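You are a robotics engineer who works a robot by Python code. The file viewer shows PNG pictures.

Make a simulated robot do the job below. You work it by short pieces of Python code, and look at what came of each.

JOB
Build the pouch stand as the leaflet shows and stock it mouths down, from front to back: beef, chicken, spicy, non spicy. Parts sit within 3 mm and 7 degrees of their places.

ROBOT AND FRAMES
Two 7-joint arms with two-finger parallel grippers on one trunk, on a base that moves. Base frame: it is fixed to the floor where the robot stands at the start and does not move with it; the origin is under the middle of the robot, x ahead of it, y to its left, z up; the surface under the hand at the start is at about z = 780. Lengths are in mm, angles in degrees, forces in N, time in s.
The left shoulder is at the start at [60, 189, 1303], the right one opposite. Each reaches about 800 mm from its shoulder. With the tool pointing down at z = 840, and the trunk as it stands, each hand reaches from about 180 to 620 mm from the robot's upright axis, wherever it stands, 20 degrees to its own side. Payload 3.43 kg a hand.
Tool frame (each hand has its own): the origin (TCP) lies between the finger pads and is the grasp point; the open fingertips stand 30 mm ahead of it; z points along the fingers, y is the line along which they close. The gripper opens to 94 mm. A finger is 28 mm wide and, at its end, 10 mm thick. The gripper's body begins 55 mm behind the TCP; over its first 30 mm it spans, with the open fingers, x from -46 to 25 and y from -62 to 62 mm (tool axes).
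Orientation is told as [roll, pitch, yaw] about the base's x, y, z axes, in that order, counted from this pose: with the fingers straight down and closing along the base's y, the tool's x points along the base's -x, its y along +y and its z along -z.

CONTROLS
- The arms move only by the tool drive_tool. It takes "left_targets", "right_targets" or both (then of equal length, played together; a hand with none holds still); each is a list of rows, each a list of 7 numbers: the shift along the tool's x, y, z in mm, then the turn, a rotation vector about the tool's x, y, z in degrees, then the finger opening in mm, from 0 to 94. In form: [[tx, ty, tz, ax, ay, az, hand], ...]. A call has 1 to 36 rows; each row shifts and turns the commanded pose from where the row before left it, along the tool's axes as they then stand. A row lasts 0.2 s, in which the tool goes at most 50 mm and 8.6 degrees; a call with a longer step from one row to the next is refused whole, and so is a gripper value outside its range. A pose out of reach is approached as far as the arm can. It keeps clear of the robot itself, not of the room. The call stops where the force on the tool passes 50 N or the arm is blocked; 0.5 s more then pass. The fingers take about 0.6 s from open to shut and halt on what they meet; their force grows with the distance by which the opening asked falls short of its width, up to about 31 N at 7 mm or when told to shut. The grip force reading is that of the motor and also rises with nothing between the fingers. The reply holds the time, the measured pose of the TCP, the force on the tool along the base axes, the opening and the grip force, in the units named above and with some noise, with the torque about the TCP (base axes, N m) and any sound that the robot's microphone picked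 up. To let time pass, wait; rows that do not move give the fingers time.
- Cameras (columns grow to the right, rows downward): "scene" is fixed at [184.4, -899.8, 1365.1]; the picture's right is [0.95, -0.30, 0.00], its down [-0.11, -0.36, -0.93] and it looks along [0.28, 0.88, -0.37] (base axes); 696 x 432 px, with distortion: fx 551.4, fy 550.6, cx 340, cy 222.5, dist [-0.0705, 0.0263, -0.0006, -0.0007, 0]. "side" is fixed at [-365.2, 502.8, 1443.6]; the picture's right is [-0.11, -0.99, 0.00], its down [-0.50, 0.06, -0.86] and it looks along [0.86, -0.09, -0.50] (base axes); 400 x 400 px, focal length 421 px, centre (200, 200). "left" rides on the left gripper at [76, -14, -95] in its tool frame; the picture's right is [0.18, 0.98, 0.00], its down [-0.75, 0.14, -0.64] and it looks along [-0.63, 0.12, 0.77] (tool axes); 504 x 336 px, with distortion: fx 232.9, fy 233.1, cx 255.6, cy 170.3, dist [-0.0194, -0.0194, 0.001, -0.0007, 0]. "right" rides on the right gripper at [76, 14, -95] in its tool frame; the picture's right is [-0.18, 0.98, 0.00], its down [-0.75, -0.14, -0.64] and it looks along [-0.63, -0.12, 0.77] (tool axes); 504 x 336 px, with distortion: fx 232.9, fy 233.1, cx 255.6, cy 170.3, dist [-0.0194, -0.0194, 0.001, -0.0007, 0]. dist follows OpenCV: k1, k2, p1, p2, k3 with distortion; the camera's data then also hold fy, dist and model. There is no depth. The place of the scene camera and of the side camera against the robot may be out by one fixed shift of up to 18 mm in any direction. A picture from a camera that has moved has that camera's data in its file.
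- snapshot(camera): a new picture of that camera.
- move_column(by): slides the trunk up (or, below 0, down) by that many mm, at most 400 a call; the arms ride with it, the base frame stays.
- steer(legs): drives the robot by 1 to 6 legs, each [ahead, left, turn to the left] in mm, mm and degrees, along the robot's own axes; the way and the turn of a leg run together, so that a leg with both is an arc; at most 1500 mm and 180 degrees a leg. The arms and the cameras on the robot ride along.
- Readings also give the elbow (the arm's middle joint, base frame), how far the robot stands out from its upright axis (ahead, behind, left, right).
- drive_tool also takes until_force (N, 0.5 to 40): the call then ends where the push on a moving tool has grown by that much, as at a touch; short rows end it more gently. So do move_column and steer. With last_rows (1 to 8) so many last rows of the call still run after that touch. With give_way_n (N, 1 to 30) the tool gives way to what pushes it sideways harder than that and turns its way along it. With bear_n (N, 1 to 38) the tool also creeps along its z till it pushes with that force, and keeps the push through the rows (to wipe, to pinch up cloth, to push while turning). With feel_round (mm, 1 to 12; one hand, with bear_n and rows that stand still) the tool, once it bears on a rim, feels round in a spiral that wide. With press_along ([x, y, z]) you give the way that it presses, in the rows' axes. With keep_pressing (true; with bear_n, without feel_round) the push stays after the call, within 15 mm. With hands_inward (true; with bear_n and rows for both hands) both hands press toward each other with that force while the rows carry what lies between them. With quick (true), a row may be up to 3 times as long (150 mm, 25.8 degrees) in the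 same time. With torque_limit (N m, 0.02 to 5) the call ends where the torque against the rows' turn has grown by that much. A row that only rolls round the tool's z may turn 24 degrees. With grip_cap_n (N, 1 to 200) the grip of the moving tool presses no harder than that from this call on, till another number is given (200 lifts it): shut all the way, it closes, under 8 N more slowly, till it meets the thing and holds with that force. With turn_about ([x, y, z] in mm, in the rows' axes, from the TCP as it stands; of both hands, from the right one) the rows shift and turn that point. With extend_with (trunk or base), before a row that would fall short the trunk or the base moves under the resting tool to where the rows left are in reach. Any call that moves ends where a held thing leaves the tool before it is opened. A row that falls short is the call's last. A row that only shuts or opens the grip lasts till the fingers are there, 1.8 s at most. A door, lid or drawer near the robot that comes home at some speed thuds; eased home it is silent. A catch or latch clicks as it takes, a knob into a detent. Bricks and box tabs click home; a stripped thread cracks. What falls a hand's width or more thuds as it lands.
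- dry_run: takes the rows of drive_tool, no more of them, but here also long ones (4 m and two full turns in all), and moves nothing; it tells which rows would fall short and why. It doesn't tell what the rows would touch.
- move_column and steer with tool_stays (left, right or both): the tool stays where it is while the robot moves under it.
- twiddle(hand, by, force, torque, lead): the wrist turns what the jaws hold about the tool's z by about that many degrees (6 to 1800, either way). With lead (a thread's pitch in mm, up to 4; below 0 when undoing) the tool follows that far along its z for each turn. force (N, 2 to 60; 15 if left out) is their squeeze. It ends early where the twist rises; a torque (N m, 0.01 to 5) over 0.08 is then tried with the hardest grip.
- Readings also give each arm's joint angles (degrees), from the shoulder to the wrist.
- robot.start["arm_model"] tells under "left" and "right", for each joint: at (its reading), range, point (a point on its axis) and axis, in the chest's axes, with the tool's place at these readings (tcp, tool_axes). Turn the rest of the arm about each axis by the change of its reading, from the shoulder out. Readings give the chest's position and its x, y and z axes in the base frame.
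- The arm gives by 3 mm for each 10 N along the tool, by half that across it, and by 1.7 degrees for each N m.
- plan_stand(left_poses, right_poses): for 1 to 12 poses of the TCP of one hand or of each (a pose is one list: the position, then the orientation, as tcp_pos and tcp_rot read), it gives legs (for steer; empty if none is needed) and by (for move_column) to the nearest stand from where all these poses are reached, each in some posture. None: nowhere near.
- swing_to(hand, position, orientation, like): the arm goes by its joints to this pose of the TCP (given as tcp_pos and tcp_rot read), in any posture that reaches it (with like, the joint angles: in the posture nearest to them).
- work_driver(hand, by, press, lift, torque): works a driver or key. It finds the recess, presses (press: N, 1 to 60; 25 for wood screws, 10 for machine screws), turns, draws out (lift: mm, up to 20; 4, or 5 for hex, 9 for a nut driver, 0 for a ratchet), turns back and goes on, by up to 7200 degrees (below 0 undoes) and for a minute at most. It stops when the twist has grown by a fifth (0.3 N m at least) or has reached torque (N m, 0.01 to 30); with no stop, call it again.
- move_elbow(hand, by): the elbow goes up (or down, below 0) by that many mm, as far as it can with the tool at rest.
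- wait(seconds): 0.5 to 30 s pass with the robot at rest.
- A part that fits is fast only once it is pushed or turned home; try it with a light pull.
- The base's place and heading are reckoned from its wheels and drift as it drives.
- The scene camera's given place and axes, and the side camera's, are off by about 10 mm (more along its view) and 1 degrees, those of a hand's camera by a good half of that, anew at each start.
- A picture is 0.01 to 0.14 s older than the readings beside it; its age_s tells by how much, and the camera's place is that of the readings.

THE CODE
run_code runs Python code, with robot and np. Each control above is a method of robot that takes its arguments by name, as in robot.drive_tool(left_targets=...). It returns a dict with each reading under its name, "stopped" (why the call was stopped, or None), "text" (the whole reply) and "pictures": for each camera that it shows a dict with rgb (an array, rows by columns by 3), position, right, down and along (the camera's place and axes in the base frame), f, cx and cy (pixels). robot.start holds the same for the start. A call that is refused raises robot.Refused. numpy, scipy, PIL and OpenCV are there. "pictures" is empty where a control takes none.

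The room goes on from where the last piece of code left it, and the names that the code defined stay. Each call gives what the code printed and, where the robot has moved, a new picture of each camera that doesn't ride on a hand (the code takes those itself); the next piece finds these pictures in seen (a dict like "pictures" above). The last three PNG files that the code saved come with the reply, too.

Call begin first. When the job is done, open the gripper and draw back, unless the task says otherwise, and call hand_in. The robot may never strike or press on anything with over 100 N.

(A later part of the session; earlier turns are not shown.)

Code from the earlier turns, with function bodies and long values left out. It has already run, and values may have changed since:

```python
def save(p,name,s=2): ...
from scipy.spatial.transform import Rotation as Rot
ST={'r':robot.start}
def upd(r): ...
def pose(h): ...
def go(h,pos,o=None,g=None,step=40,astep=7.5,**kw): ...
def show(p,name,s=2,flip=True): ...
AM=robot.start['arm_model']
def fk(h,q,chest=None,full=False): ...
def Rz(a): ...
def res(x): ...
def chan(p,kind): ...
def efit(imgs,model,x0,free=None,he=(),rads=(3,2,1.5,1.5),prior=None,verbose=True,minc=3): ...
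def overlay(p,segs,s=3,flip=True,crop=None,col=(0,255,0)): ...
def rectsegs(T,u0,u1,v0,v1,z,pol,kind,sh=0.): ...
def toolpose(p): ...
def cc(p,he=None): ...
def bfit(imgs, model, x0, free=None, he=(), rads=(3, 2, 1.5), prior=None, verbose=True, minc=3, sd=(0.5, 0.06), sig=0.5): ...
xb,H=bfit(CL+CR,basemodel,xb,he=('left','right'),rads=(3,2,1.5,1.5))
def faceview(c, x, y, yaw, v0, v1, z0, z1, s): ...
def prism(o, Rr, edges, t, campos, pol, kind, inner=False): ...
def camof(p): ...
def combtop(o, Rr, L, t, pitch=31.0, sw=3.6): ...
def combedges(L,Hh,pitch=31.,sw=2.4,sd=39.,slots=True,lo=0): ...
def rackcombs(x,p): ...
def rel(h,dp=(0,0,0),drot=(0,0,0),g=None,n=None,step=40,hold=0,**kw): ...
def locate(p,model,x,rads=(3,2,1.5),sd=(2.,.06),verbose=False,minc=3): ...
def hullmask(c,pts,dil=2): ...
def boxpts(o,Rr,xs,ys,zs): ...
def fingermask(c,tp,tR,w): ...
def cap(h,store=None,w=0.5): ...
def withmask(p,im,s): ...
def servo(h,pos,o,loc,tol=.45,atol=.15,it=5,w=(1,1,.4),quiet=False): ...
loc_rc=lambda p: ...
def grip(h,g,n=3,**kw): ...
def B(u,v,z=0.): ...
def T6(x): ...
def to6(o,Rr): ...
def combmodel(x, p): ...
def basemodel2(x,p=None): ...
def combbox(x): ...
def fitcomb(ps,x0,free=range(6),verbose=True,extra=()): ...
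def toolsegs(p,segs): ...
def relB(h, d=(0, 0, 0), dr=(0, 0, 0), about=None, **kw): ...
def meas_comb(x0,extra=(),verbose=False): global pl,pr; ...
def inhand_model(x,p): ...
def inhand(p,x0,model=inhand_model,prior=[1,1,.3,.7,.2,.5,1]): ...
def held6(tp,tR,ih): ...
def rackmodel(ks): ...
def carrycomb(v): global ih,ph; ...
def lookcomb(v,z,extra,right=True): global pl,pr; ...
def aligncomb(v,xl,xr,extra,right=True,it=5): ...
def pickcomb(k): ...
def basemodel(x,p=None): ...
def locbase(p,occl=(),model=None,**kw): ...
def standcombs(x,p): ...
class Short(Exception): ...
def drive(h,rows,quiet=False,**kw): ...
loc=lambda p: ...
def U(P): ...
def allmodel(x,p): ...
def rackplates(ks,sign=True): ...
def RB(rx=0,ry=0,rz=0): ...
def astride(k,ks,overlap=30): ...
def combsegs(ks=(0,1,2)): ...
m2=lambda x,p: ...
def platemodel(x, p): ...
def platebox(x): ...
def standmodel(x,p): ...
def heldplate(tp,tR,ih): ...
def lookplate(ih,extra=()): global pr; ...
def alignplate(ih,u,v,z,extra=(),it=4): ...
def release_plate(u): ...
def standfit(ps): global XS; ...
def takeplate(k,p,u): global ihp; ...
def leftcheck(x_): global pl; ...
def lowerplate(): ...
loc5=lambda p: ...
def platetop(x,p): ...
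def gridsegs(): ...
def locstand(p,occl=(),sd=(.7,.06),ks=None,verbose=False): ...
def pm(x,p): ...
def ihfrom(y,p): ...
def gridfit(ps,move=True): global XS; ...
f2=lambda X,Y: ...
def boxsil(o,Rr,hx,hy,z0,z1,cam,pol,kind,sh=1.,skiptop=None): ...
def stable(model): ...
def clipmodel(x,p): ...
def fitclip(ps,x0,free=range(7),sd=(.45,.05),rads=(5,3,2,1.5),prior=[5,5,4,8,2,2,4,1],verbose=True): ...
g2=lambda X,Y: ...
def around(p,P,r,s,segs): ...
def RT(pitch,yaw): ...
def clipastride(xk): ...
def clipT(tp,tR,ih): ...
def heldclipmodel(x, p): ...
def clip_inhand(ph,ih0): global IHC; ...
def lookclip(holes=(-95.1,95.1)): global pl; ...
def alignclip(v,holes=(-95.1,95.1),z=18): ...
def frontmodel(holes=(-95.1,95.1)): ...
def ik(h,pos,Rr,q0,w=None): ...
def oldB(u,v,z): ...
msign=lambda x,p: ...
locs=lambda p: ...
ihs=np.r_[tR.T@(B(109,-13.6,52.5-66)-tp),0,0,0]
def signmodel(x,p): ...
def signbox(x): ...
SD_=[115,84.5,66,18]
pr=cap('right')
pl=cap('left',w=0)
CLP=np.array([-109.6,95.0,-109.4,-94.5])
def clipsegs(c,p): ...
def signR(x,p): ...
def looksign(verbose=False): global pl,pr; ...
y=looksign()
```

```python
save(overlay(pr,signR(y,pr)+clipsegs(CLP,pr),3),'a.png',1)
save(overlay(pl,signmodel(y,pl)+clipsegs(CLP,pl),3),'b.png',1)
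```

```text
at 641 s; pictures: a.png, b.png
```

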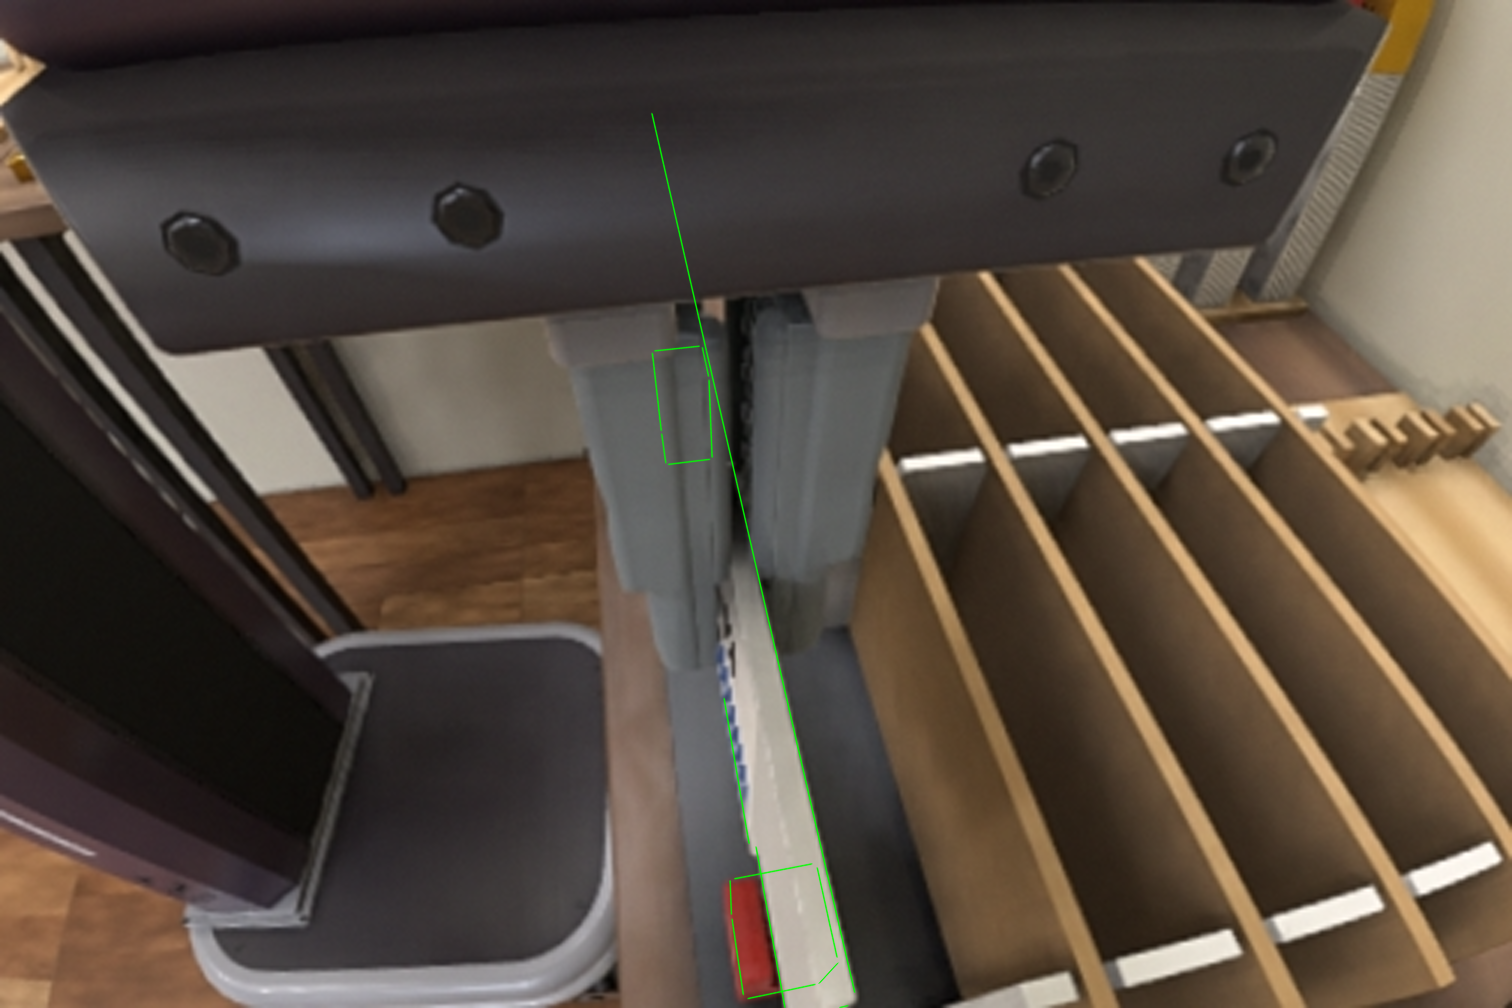

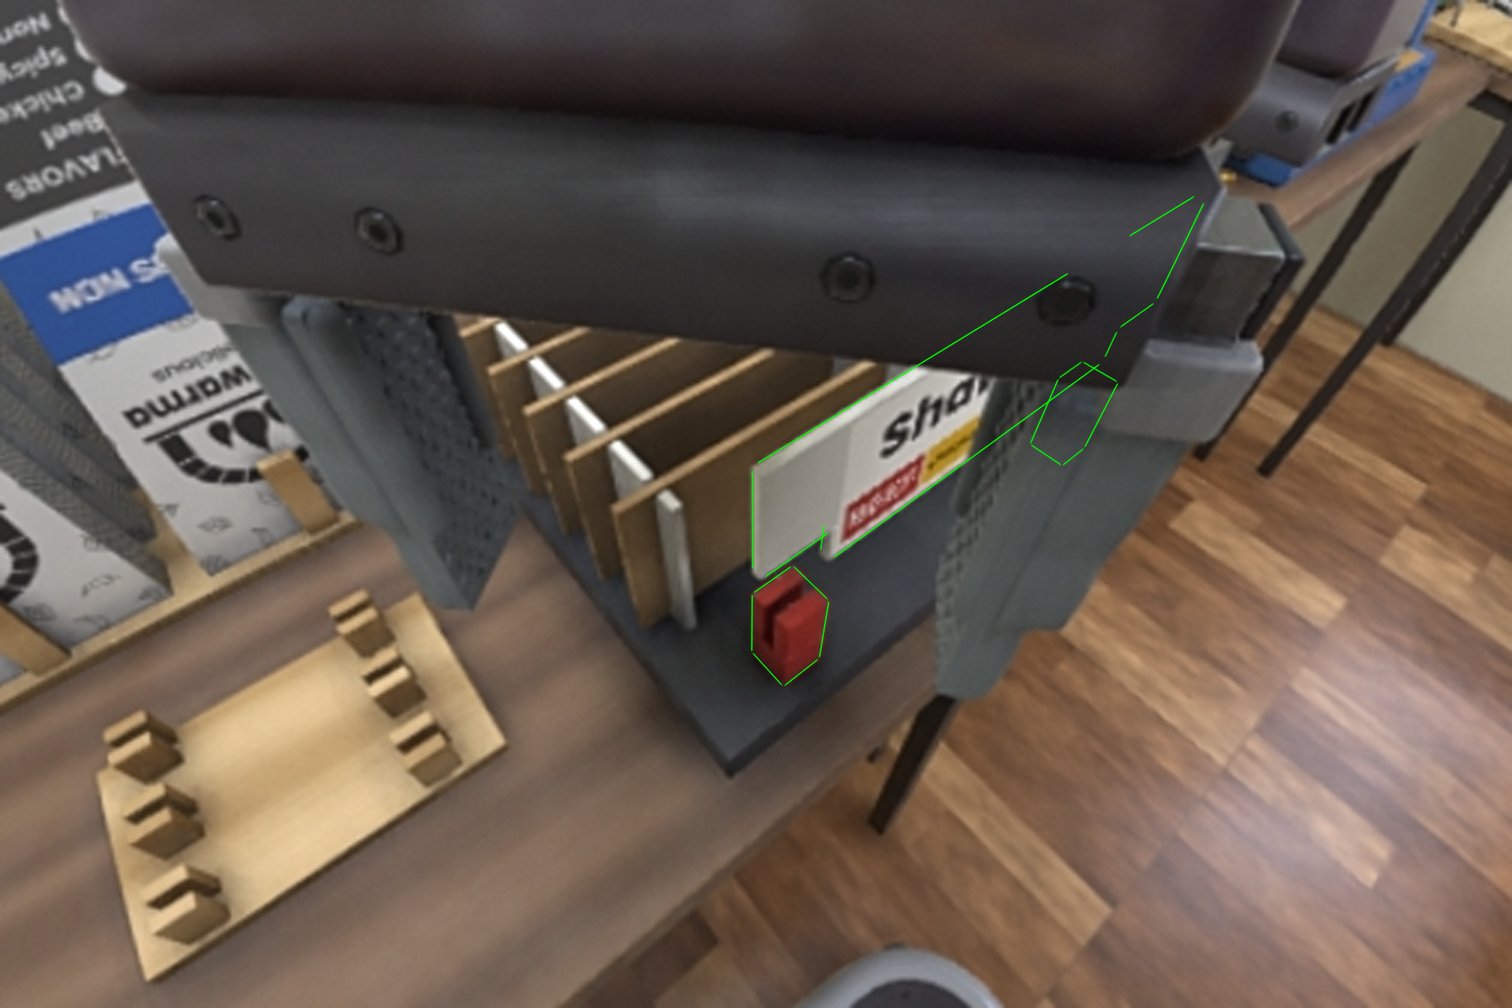

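```python
relB('right',(3.2,0.6,-16),dr=(0.1,0,-0.2),about=B(*y[:3]),step=10,hold=2)
y=looksign()
def signpics():
    a=around(pr,B(CLP[2],CLP[3],40),50,7,signR(y,pr)+clipsegs(CLP,pr)); b=around(pl,B(CLP[0],CLP[1],40),50,7,signmodel(y,pl)+clipsegs(CLP,pl))
    a0=around(pr,B(CLP[2],CLP[3],40),50,7,[]); b0=around(pl,B(CLP[0],CLP[1],40),50,7,[])
    save(np.vstack([np.hstack([a,b]),np.hstack([a0,b0])]),'a.png',.9)
signpics()
```

```text
right t 641.9 pos [346.4 -43.6 915.9] rot [ 0.  0. 96.] F [-0.1  0.4 -0.3] T [-0.03  0.04 -0.03] w 7.5 gf 30.9 stop None
  hand [-109.17   -0.11   47.6    -0.01    0.02    0.14] fit [-109.78   -0.07   48.44   -0.14    0.48    0.25] [-1.5  -0.08 -0.14] [ 0.05 -0.71 -0.19]
at 642 s; pictures: scene, side, a.png
```

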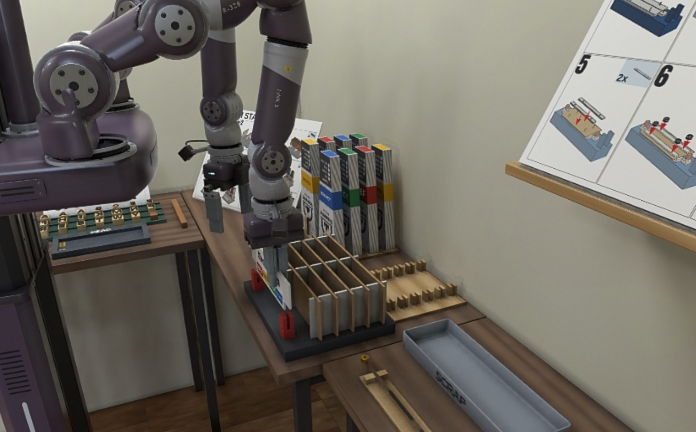

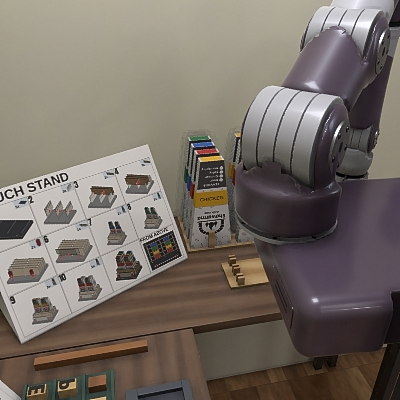

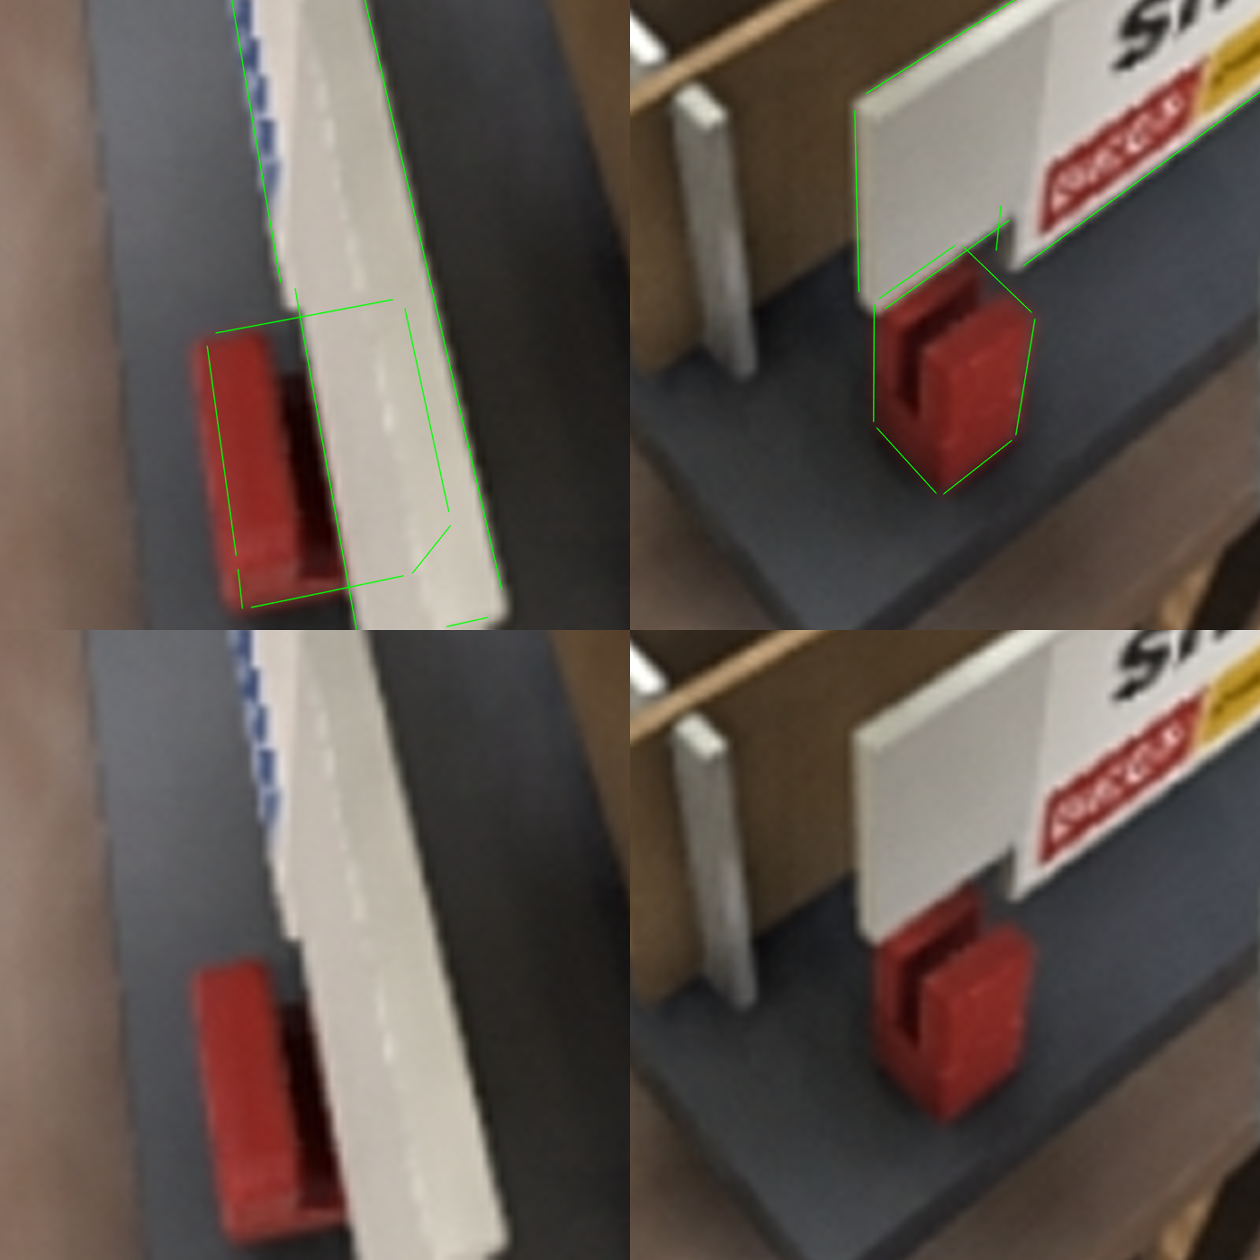

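```python
relB('right',(-0.3,0.2,-18.5),step=4,hold=2,until_force=3)
y=looksign(); signpics()
```

```text
right t 644.0 pos [344.2 -43.3 896.9] rot [ 0.  0. 96.] F [-0.3 -0.5 -0.7] T [-0.02 -0.02  0.01] w 7.5 gf 31.4 stop None
  hand [-109.95    0.23   28.69   -0.01    0.02    0.17] fit [-110.59    0.42   29.57   -0.06    0.48    0.31] [-0.15 -0.16 -0.43] [-0.04 -0.68 -0.13]
at 645 s; pictures: scene, side, a.png
```

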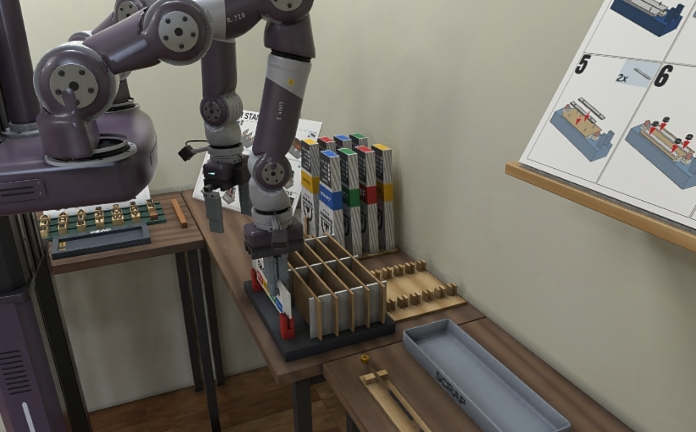

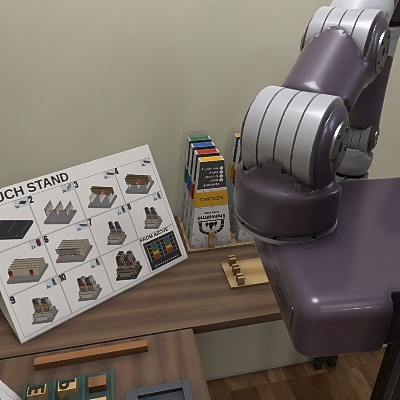

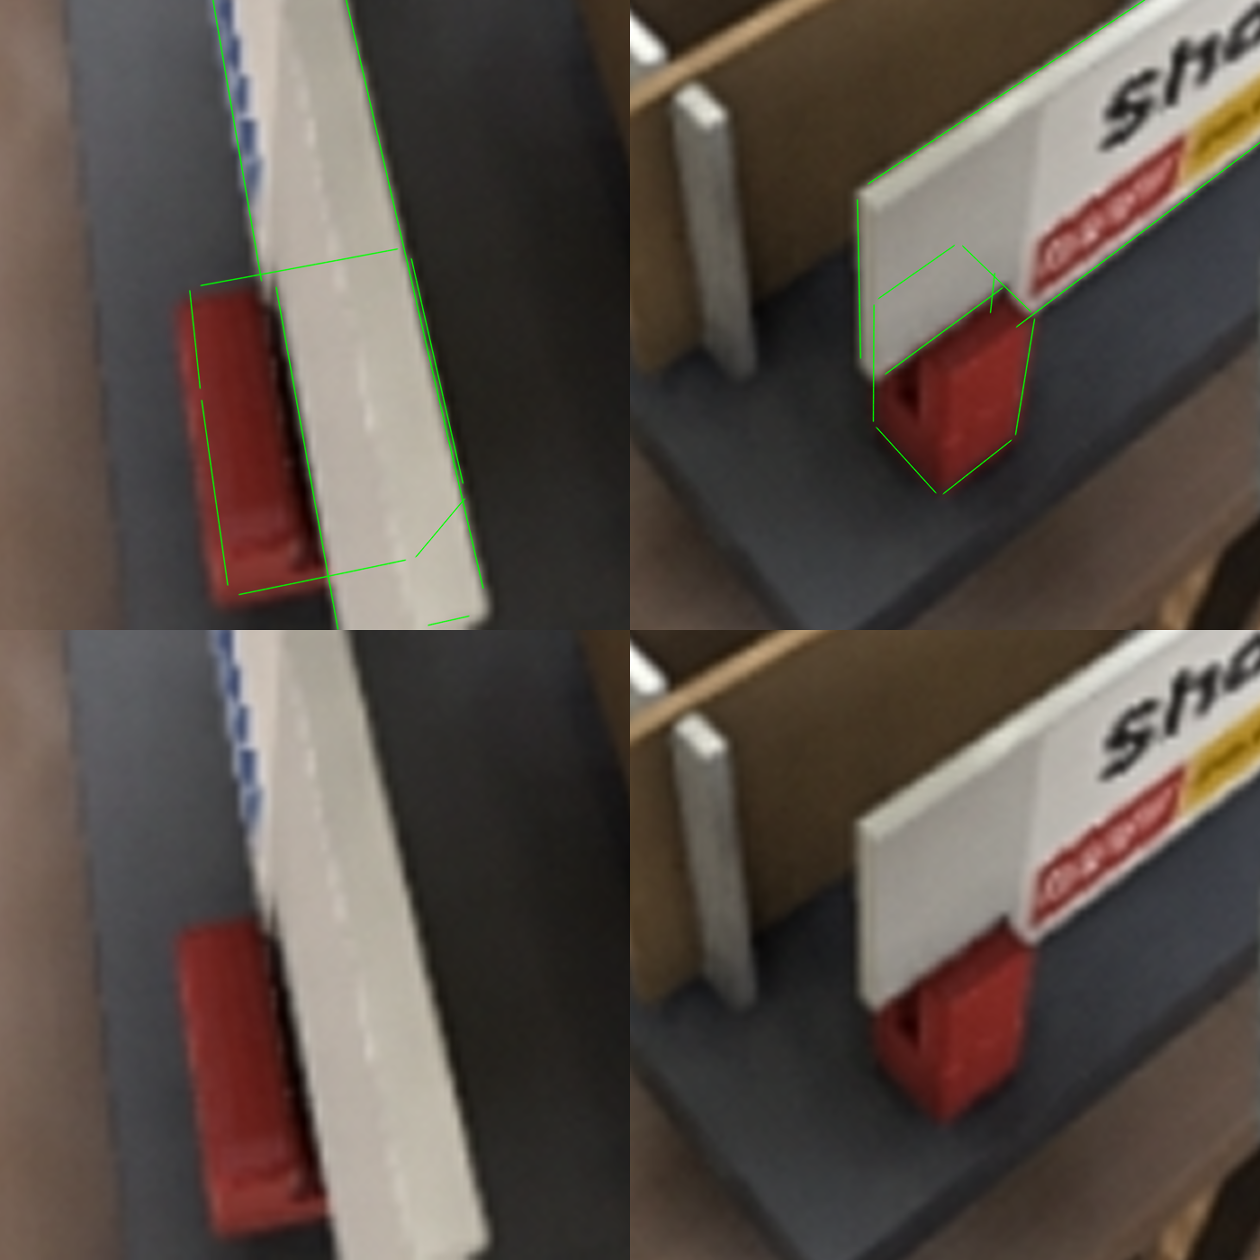

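```python
relB('right',(0.5,-0.2,0),dr=(0,0,-0.5),about=B(*y[:3]),step=4,hold=2)
y=looksign(); signpics()
```

```text
right t 645.2 pos [344.3 -43.7 897.1] rot [ 0.1  0.  95.7] F [ 0.7 -0.5 -0.1] T [-0.02 -0.02 -0.01] w 7.5 gf 30.8 stop None
  hand [-109.3    -0.14   28.2     0.08   -0.05   -0.26] fit [-109.98    0.5    29.29    0.08    0.41   -0.1 ] [-0.05 -0.64 -0.75] [ 0.22 -0.36 -0.17]
at 646 s; pictures: scene, side, a.png
```

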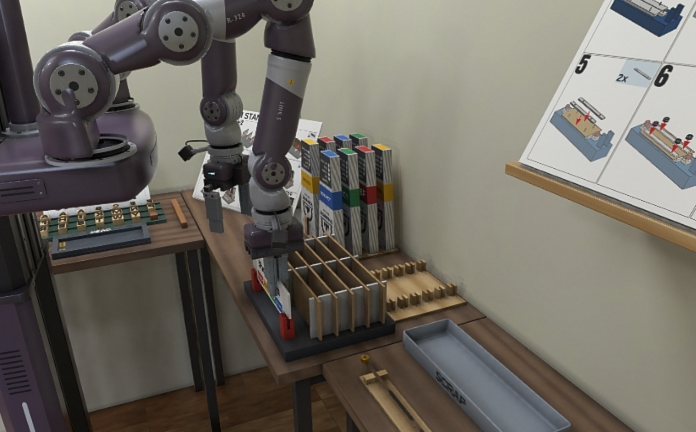

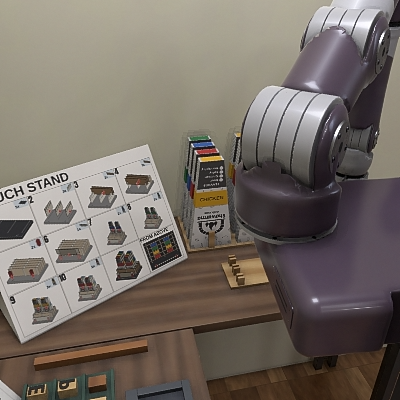

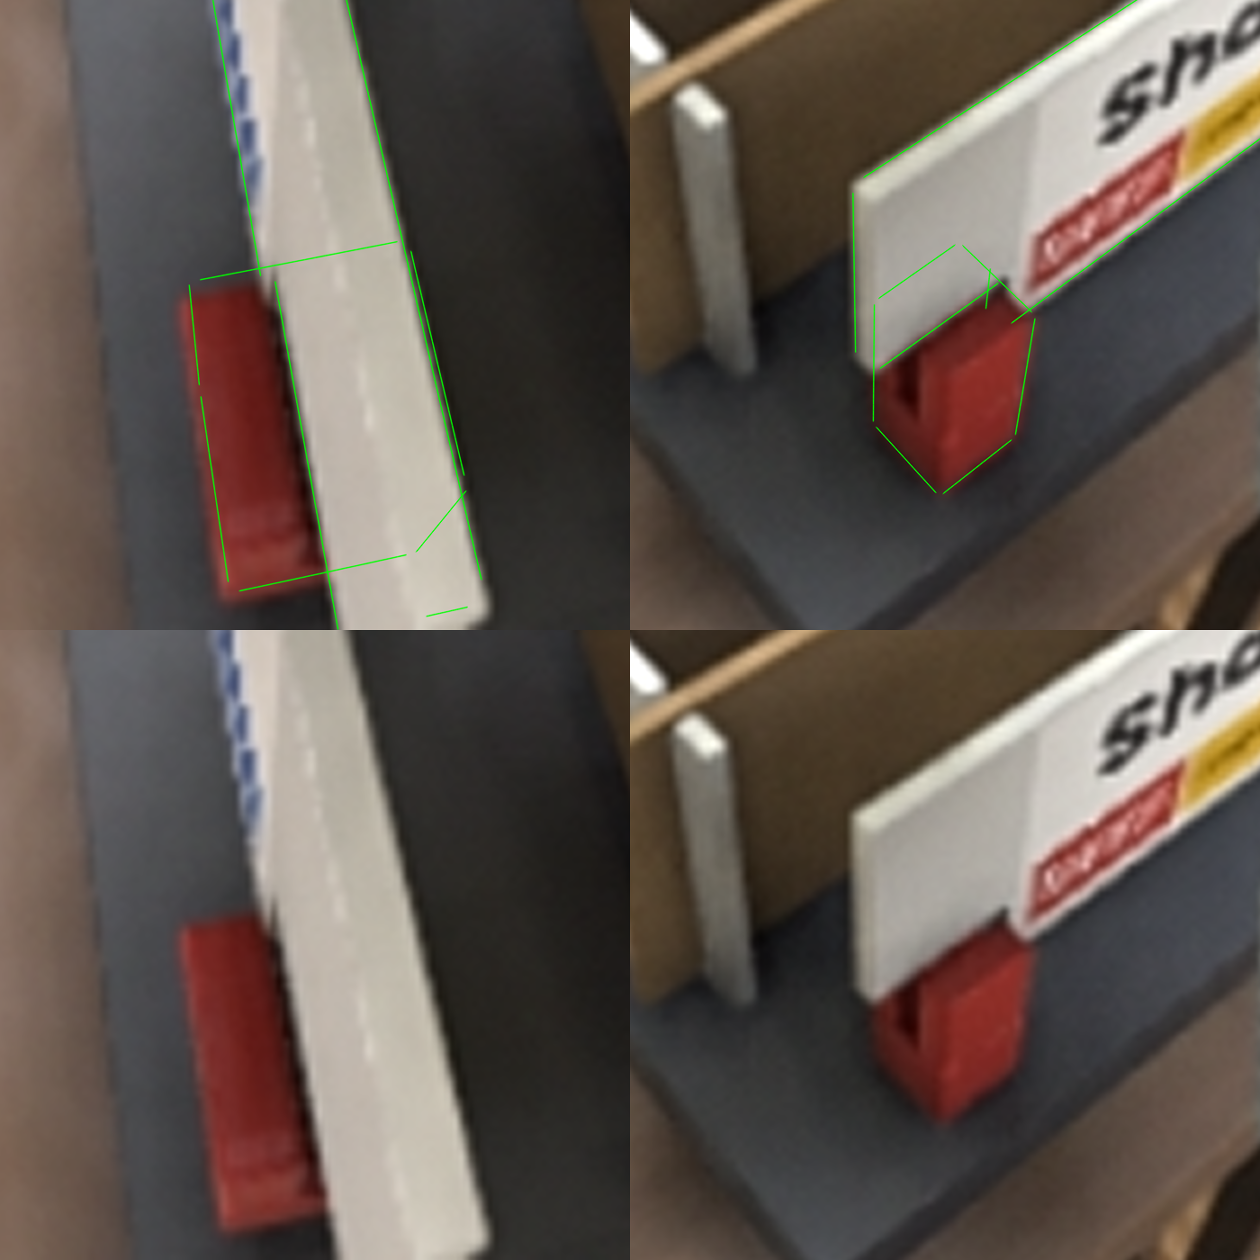

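```python
relB('right',(0,0,-7),step=1.5,hold=2,until_force=3)
y=looksign(); signpics()
```

```text
right t 647.5 pos [345.1 -44.4 890.6] rot [ 0.1 -0.1 95.7] F [-0.4 -0.2 -0.7] T [-0.01  0.    0.  ] w 7.5 gf 31.4 stop None
  hand [-108.95   -0.71   21.21    0.1    -0.11   -0.23] fit [-109.57   -0.53   22.07    0.16    0.36   -0.08] [ 0.01 -0.24 -1.8 ] [ 0.1  -0.48 -0.1 ]
at 648 s; pictures: scene, side, a.png
```

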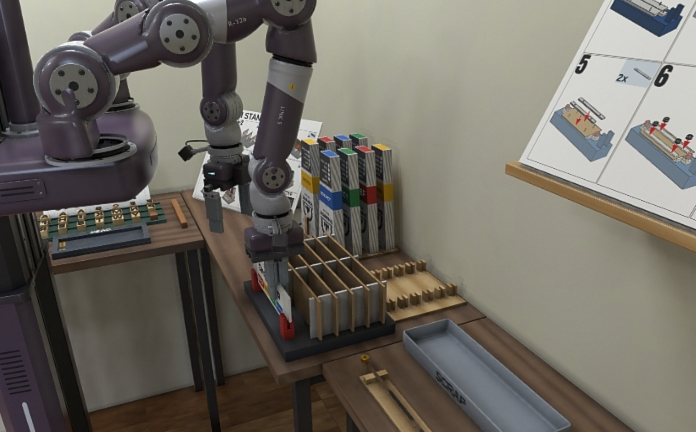

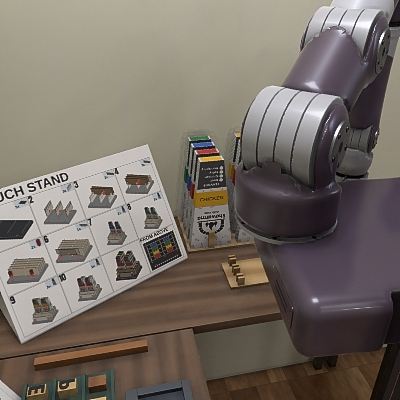

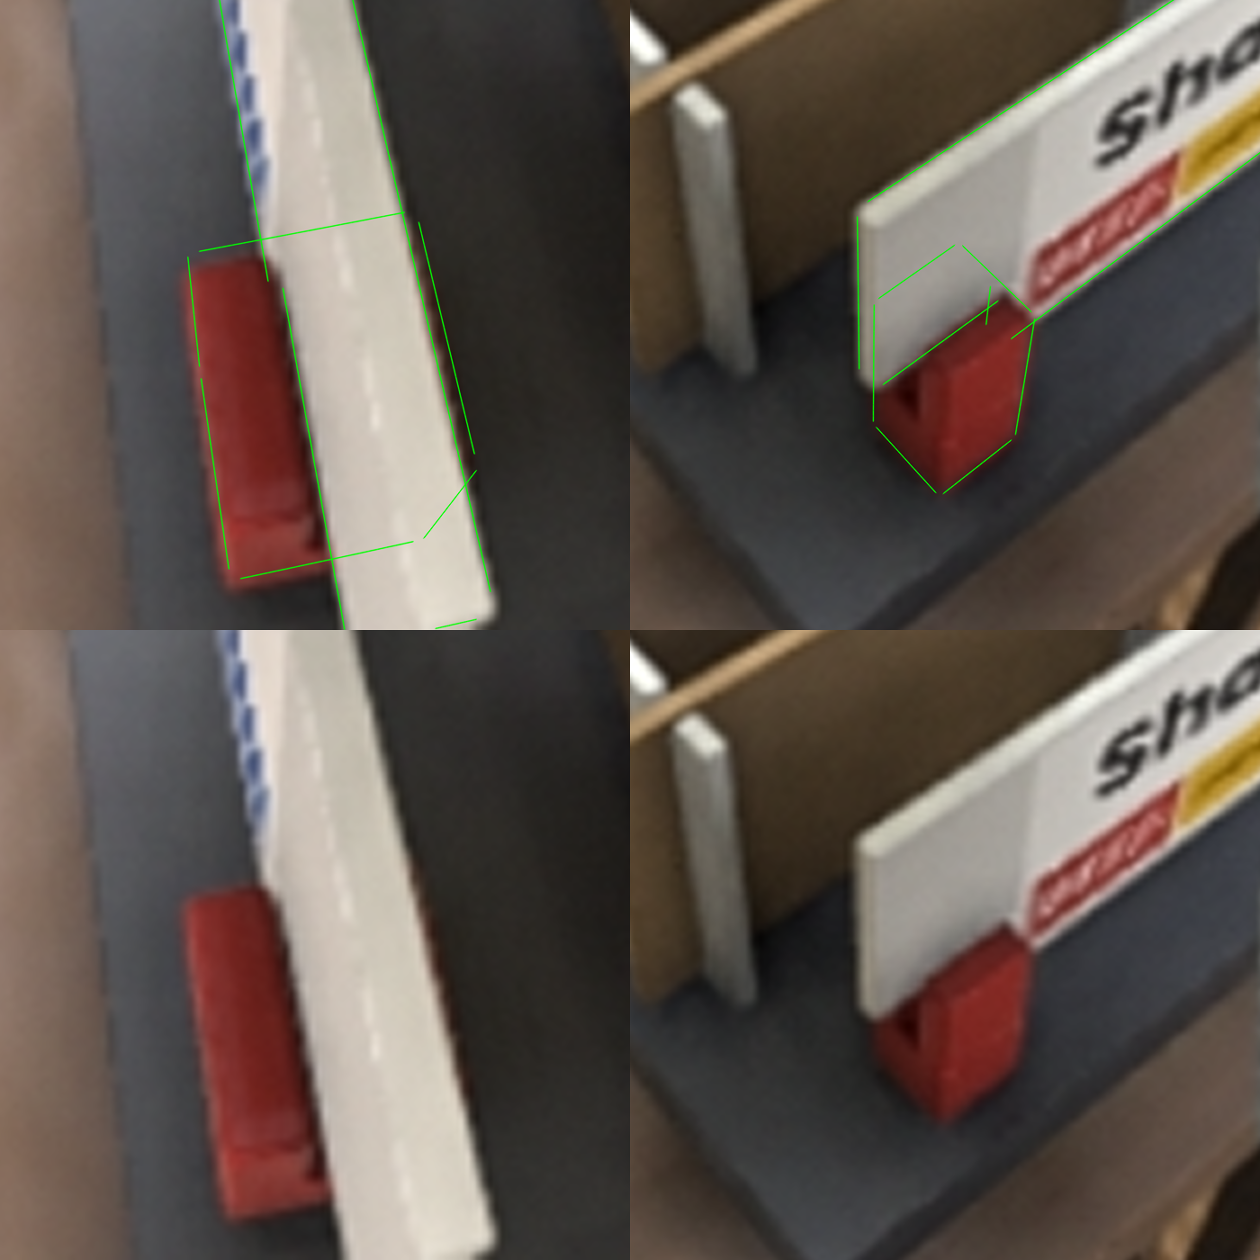

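```python
relB('right',(0,0.4,0),hold=1)
relB('right',(0,0,-24),step=2,hold=2,until_force=4)
y=looksign(); signpics()
```

```text
right t 648.5 pos [345.7 -42.3 890.9] rot [ 0.1  0.  95.7] F [-0.3  0.5 -0.4] T [-0.06  0.02  0.  ] w 7.5 gf 31.1 stop None
right t 651.5 pos [346.7 -42.9 870.9] rot [ 0.2 -0.3 95.7] F [ 0.3 -0.3 -0.5] T [-0.03  0.02  0.02] w 7.5 gf 31.1 stop stopped in row 12 (right hand): the force on the tool changed by as much as was asked; the commanded pose now lies on the row's line, as far along as the tool got
  hand [-107.79   -0.08    1.44    0.23   -0.37   -0.32] fit [-108.72   -0.21    1.84    0.17    0.18   -0.02] [-0.71 -0.44 -1.27] [-0.53 -0.78  0.37]
at 652 s; pictures: scene, side, a.png
```

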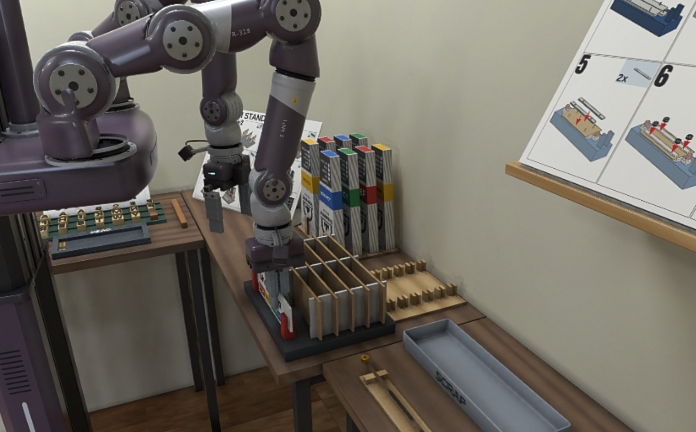

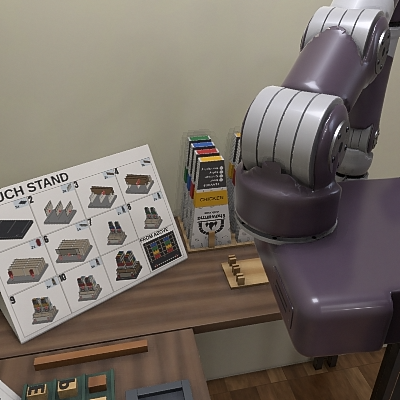

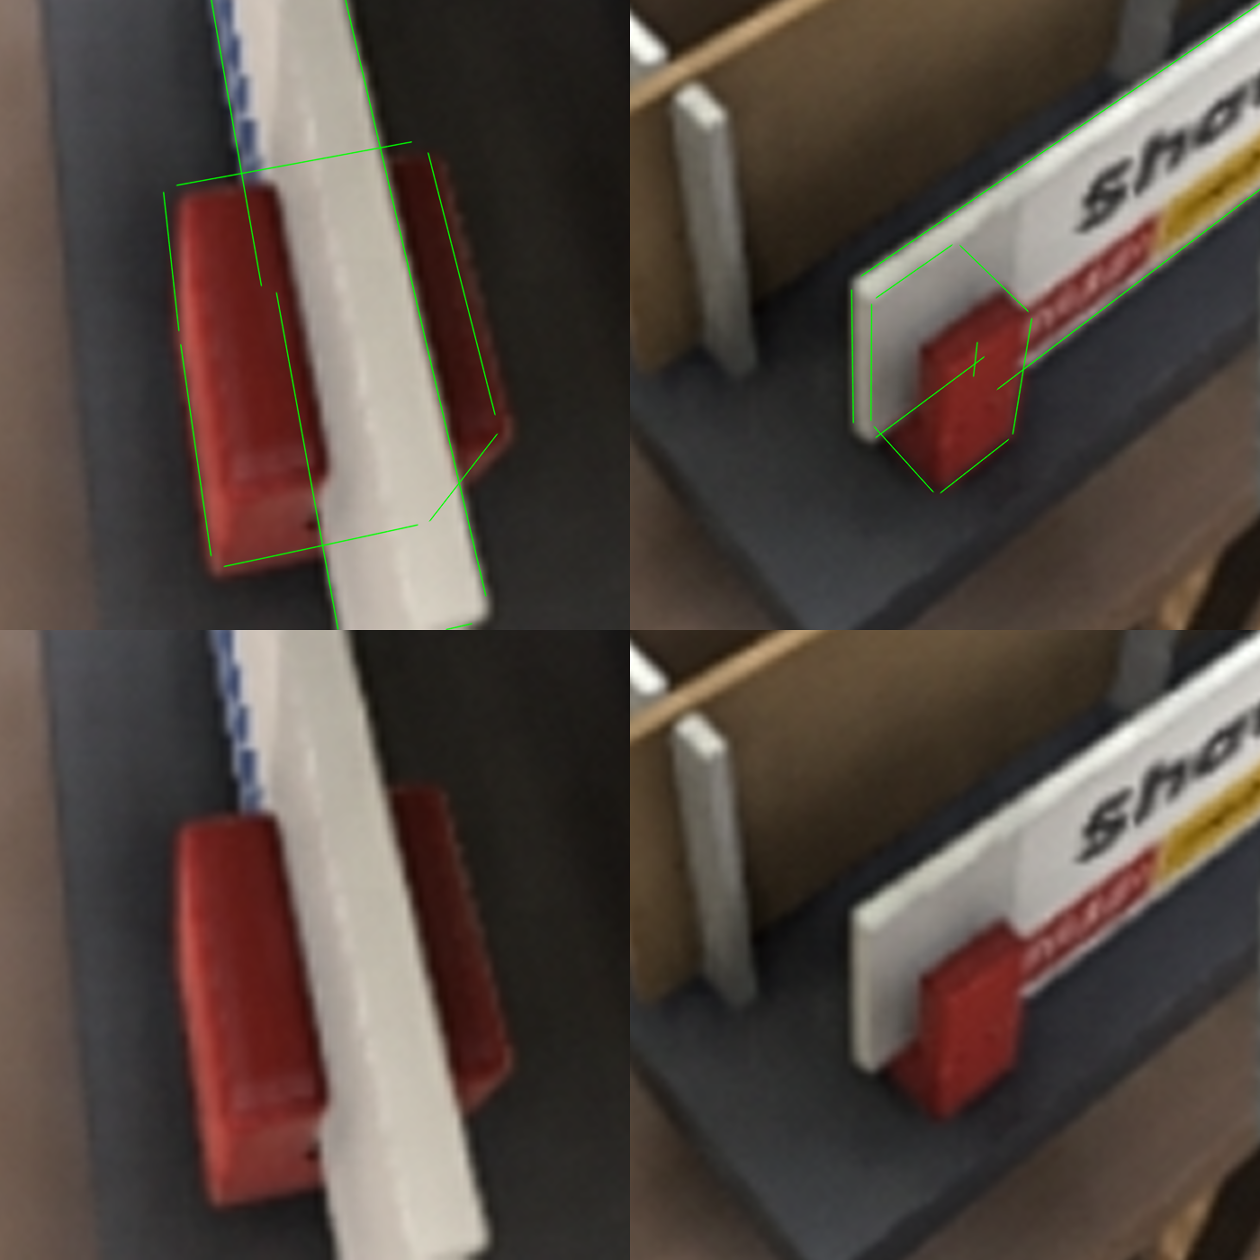

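```python
relB('right',(-0.9,0,0),hold=1)
relB('right',(0,0,-3),step=.7,hold=2,until_force=4)
drive('right',[[0,0,0,0,0,0,g] for g in (8,11,14,17,20,20)])
relB('right',(0,0,50),step=10)
pr=cap('right'); pl=cap('left',w=0)
for p in (pr,pl):
    m0=p['mask']; p['mask']=m0|hullmask(cc(p),signbox(y),1)
    locate(p,lambda x,p:gridsegs()[:-9]+clipsegs(CLP,p)*3,xb,sd=(.6,.06),minc=5,rads=(2.5,2,1.5)); p['mask']=m0
mm=lambda x,p:signR(x,p) if p['hand']=='right' else signmodel(x,p)
y=bfit([pr,pl],mm,np.r_[-109.6,0,1,0,0,0,SD_],free=range(6),sd=(.01,.001),prior=[1,1.5,1,.3,1,.3]+[1]*4,rads=(3,2,1.5),minc=6)
save(overlay(pr,signR(y,pr)+clipsegs(CLP,pr),2),'a.png',1)
save(overlay(pl,signmodel(y,pl)+clipsegs(CLP,pl),2),'b.png',1)
```

```text
right t 652.5 pos [343.9 -43.7 870.3] rot [-0.3 -0.2 95.5] F [ 0.   0.2 -0.2] T [ 0.   -0.02  0.02] w 7.5 gf 31.5 stop None
right t 653.6 pos [344.  -43.4 870.1] rot [-0.2 -0.2 95.5] F [0.7 0.3 0.3] T [0.12 0.   0.  ] w 7.5 gf 31.1 stop stopped in row 3 (right hand): the force on the tool changed by as much as was asked; the commanded pose now lies on the row's line, as far along as the tool got
right t 655.3 pos [344.  -43.7 870.1] rot [-0.1  0.1 95.4] F [ 0.6  0.  -0.2] T [0.01 0.   0.01] w 20.1 gf 0.0 stop None
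right t 656.7 pos [343.5 -43.5 919.8] rot [-0.2  0.1 95.4] F [-0.2 -0.2  0.2] T [-0.03 -0.02  0.02] w 20.1 gf 0.1 stop None
 n [67, 39] mad [0.17 0.24]
 x [-108.6    -0.55    1.72    0.04   -0.9    -0.1   115.     84.5    66.     18.  ]
 sd [0.19 0.42 0.46 0.25 0.16 0.06]
at 657 s; pictures: scene, side, a.png, b.png
```

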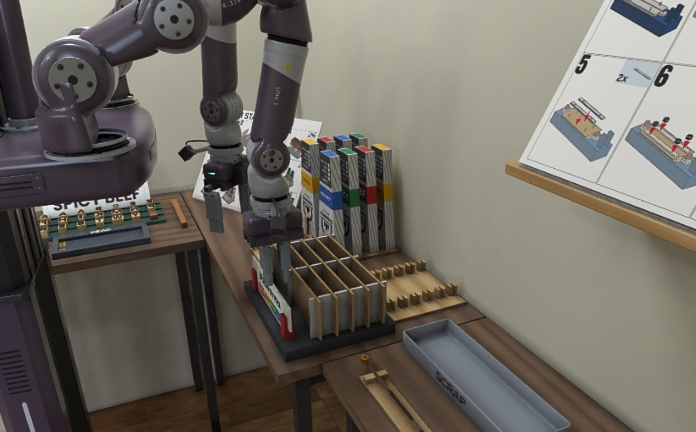

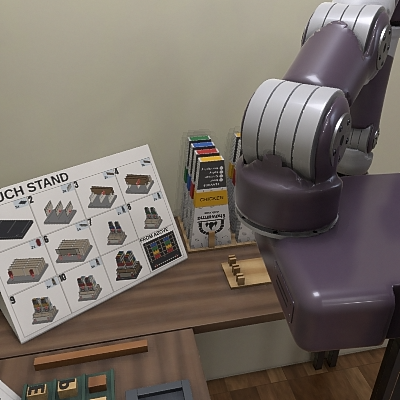

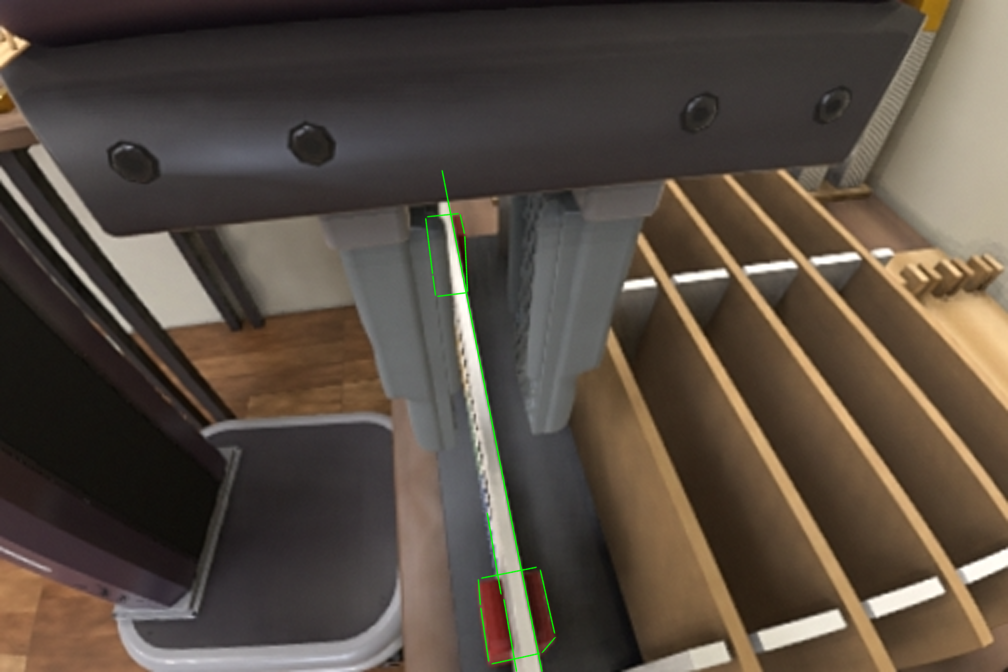

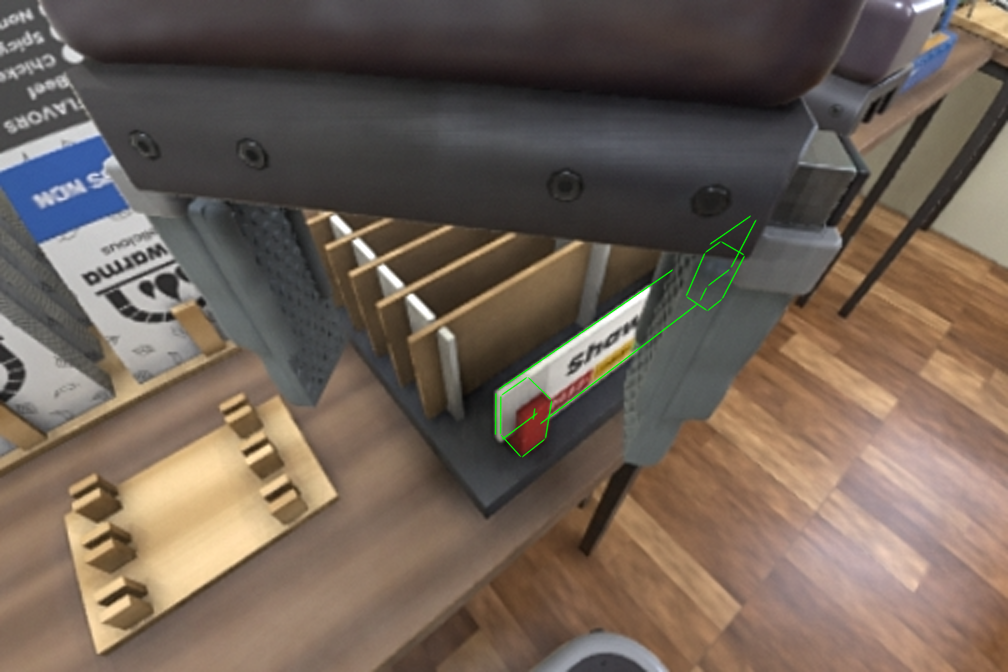

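```python
from scipy.optimize import least_squares
def ikc(h,pos,Rr,chest,q0=None,margin=3):
    rng=np.array(AM[h]['range']); best=None
    for qq in ([q0] if q0 is not None else [[10,40,10,97,0,35,-10],[10,30,-15,100,0,0,-10],[10,60,10,60,0,45,0],[10,10,0,130,0,0,0]]):
        qq=np.clip(np.array(qq,float),rng[:,0]+margin+.1,rng[:,1]-margin-.1)
        def f(q):
            P,Rt=fk(h,q,chest); return np.r_[P-pos,Rot.from_matrix(Rt@Rr.T).as_rotvec(degrees=True)*5,(q-qq)*.005]
        s=least_squares(f,qq,bounds=(rng[:,0]+margin,rng[:,1]-margin)); e=np.abs(s.fun[:6]).max()
        if best is None or e<best[1]: best=(s.x.round(0),round(e,1))
    return best
for bx in (17,117):
  for (u,v) in ((235,348),(235,225),(112,225),(47,-59),(-47,59)):
    for pt in (0,-20):
        print(bx,u,v,pt,[ikc('left',B(u,v,z),RT(pt,0),(bx+3,150,1415))[1] for z in (220,350,430,500)],ikc('left',B(u,v,500 if v>100 else 330),RT(pt,0),(bx+3,150,1415))[0])
```

```text
17 235 348 0 [np.float64(8.4), np.float64(10.7), np.float64(23.0), np.float64(39.2)] [  5.  56. -12.  76.   0.  52.   1.]
17 235 348 -20 [np.float64(0.0), np.float64(0.0), np.float64(0.0), np.float64(0.0)] [ 5. 46.  0. 76. -1. 37.  2.]
17 235 225 0 [np.float64(16.1), np.float64(18.0), np.float64(29.6), np.float64(45.1)] [ -7.  58. -12.  73.   0.  52.  13.]
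17 235 225 -20 [np.float64(0.0), np.float64(0.0), np.float64(0.0), np.float64(0.0)] [-9. 50. -1. 70. -8. 42. 20.]
17 112 225 0 [np.float64(0.0), np.float64(0.0), np.float64(0.0), np.float64(2.2)] [-11.  45. -12.  95.   0.  52.  17.]
17 112 225 -20 [np.float64(0.0), np.float64(0.0), np.float64(0.0), np.float64(0.0)] [-14.  25.  10. 101. -16.  25.  33.]
17 47 -59 0 [np.float64(5.6), np.float64(7.3), np.float64(16.6), np.float64(28.8)] [-42.  81. -12.  58.   0.  52.  48.]
17 47 -59 -20 [np.float64(0.0), np.float64(0.0), np.float64(0.0), np.float64(0.0)] [ -47.   71.   -4.   69.  151.  -35. -104.]
17 -47 59 0 [np.float64(0.0), np.float64(0.0), np.float64(0.0), np.float64(0.0)] [-40.  48.  14.  94.   0.  24.  46.]
17 -47 59 -20 [np.float64(0.0), np.float64(0.0), np.float64(0.0), np.float64(0.0)] [-48.  54.  -1. 114.  95. -16. -43.]
117 235 348 0 [np.float64(0.0), np.float64(0.0), np.float64(0.0), np.float64(3.3)] [  6.  46. -12.  94.   0.  52.   0.]
117 235 348 -20 [np.float64(0.0), np.float64(0.0), np.float64(0.0), np.float64(0.0)] [  6.  27.   8. 103.  -0.  23.   0.]
117 235 225 0 [np.float64(0.0), np.float64(0.0), np.float64(0.0), np.float64(8.8)] [ -9.  47. -12.  91.   0.  52.  15.]
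117 235 225 -20 [np.float64(0.0), np.float64(0.0), np.float64(0.0), np.float64(0.0)] [-11.  29.   8.  97. -13.  27.  28.]
117 112 225 0 [np.float64(0.0), np.float64(0.0), np.float64(0.0), np.float64(0.0)] [-14.  21.   7. 110.   0.  41.  20.]
117 112 225 -20 [np.float64(0.0), np.float64(0.0), np.float64(0.0), np.float64(0.0)] [-18.   3.  27. 115. -26.  19.  48.]
117 47 -59 0 [np.float64(0.0), np.float64(0.0), np.float64(0.0), np.float64(9.7)] [-49.  61.   5.  74.   0.  39.  55.]
117 47 -59 -20 [np.float64(0.0), np.float64(0.0), np.float64(0.0), np.float64(0.0)] [-56.  62.  -2.  90. 138. -27. -80.]
117 -47 59 0 [np.float64(0.0), np.float64(0.0), np.float64(0.0), np.float64(0.0)] [-51.  39.  20. 108.   0.  13.  57.]
117 -47 59 -20 [np.float64(0.0), np.float64(0.0), np.float64(0.0), np.float64(0.0)] [-62.  47.   7. 123.  77. -19. -10.]
at 657 s; pictures: none, as the robot has not moved
```

```python
r=upd(robot.move_column(by=148)); print(r['stopped'],r['chest position'],r['trunk travel left (down, up)'])
grip('right',94)
go('right',B(-110,-200,270),RB(0,0,90))
r=upd(robot.steer(legs=[[100,0,0]])); print(r['stopped'],r['robot x, y, heading'],r['chest position'])
for h in ('left','right'): print(U(pose(h)[0]),ST['r'][h+'_joint angles'])
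pl=cap('left'); pr=cap('right',w=0); show(pl,'a.png'); show(pr,'b.png')
```

```text
None [17.6, 150.0, 1415.0] [-989.0, 1.0]
right t 660.6 pos [ 344.7  -43.2 1067.6] rot [ 0.   0.  95.4] F [ 0.8 -0.3 -0.1] T [ 0.02  0.02 -0.01] w 93.9 gf 0.0 stop None
right t 661.9 pos [ 359.4 -198.3 1069.4] rot [ 0.1 -0.1 96. ] F [0.1 0.9 0.4] T [0.03 0.02 0.04] w 93.9 gf 0.0 stop None
None [117.2, 151.7, -0.4] [120.1, 148.9, 1415.6]
[-36.57 137.34 313.73] [-41.1, 61.1, -21.7, 143.2, 2.5, -3.0, -5.3]
[ -10.75 -211.72  269.93] [29.0, 63.0, -7.5, 125.2, -2.1, -0.9, -123.3]
at 664 s; pictures: scene, side, a.png, b.png
```

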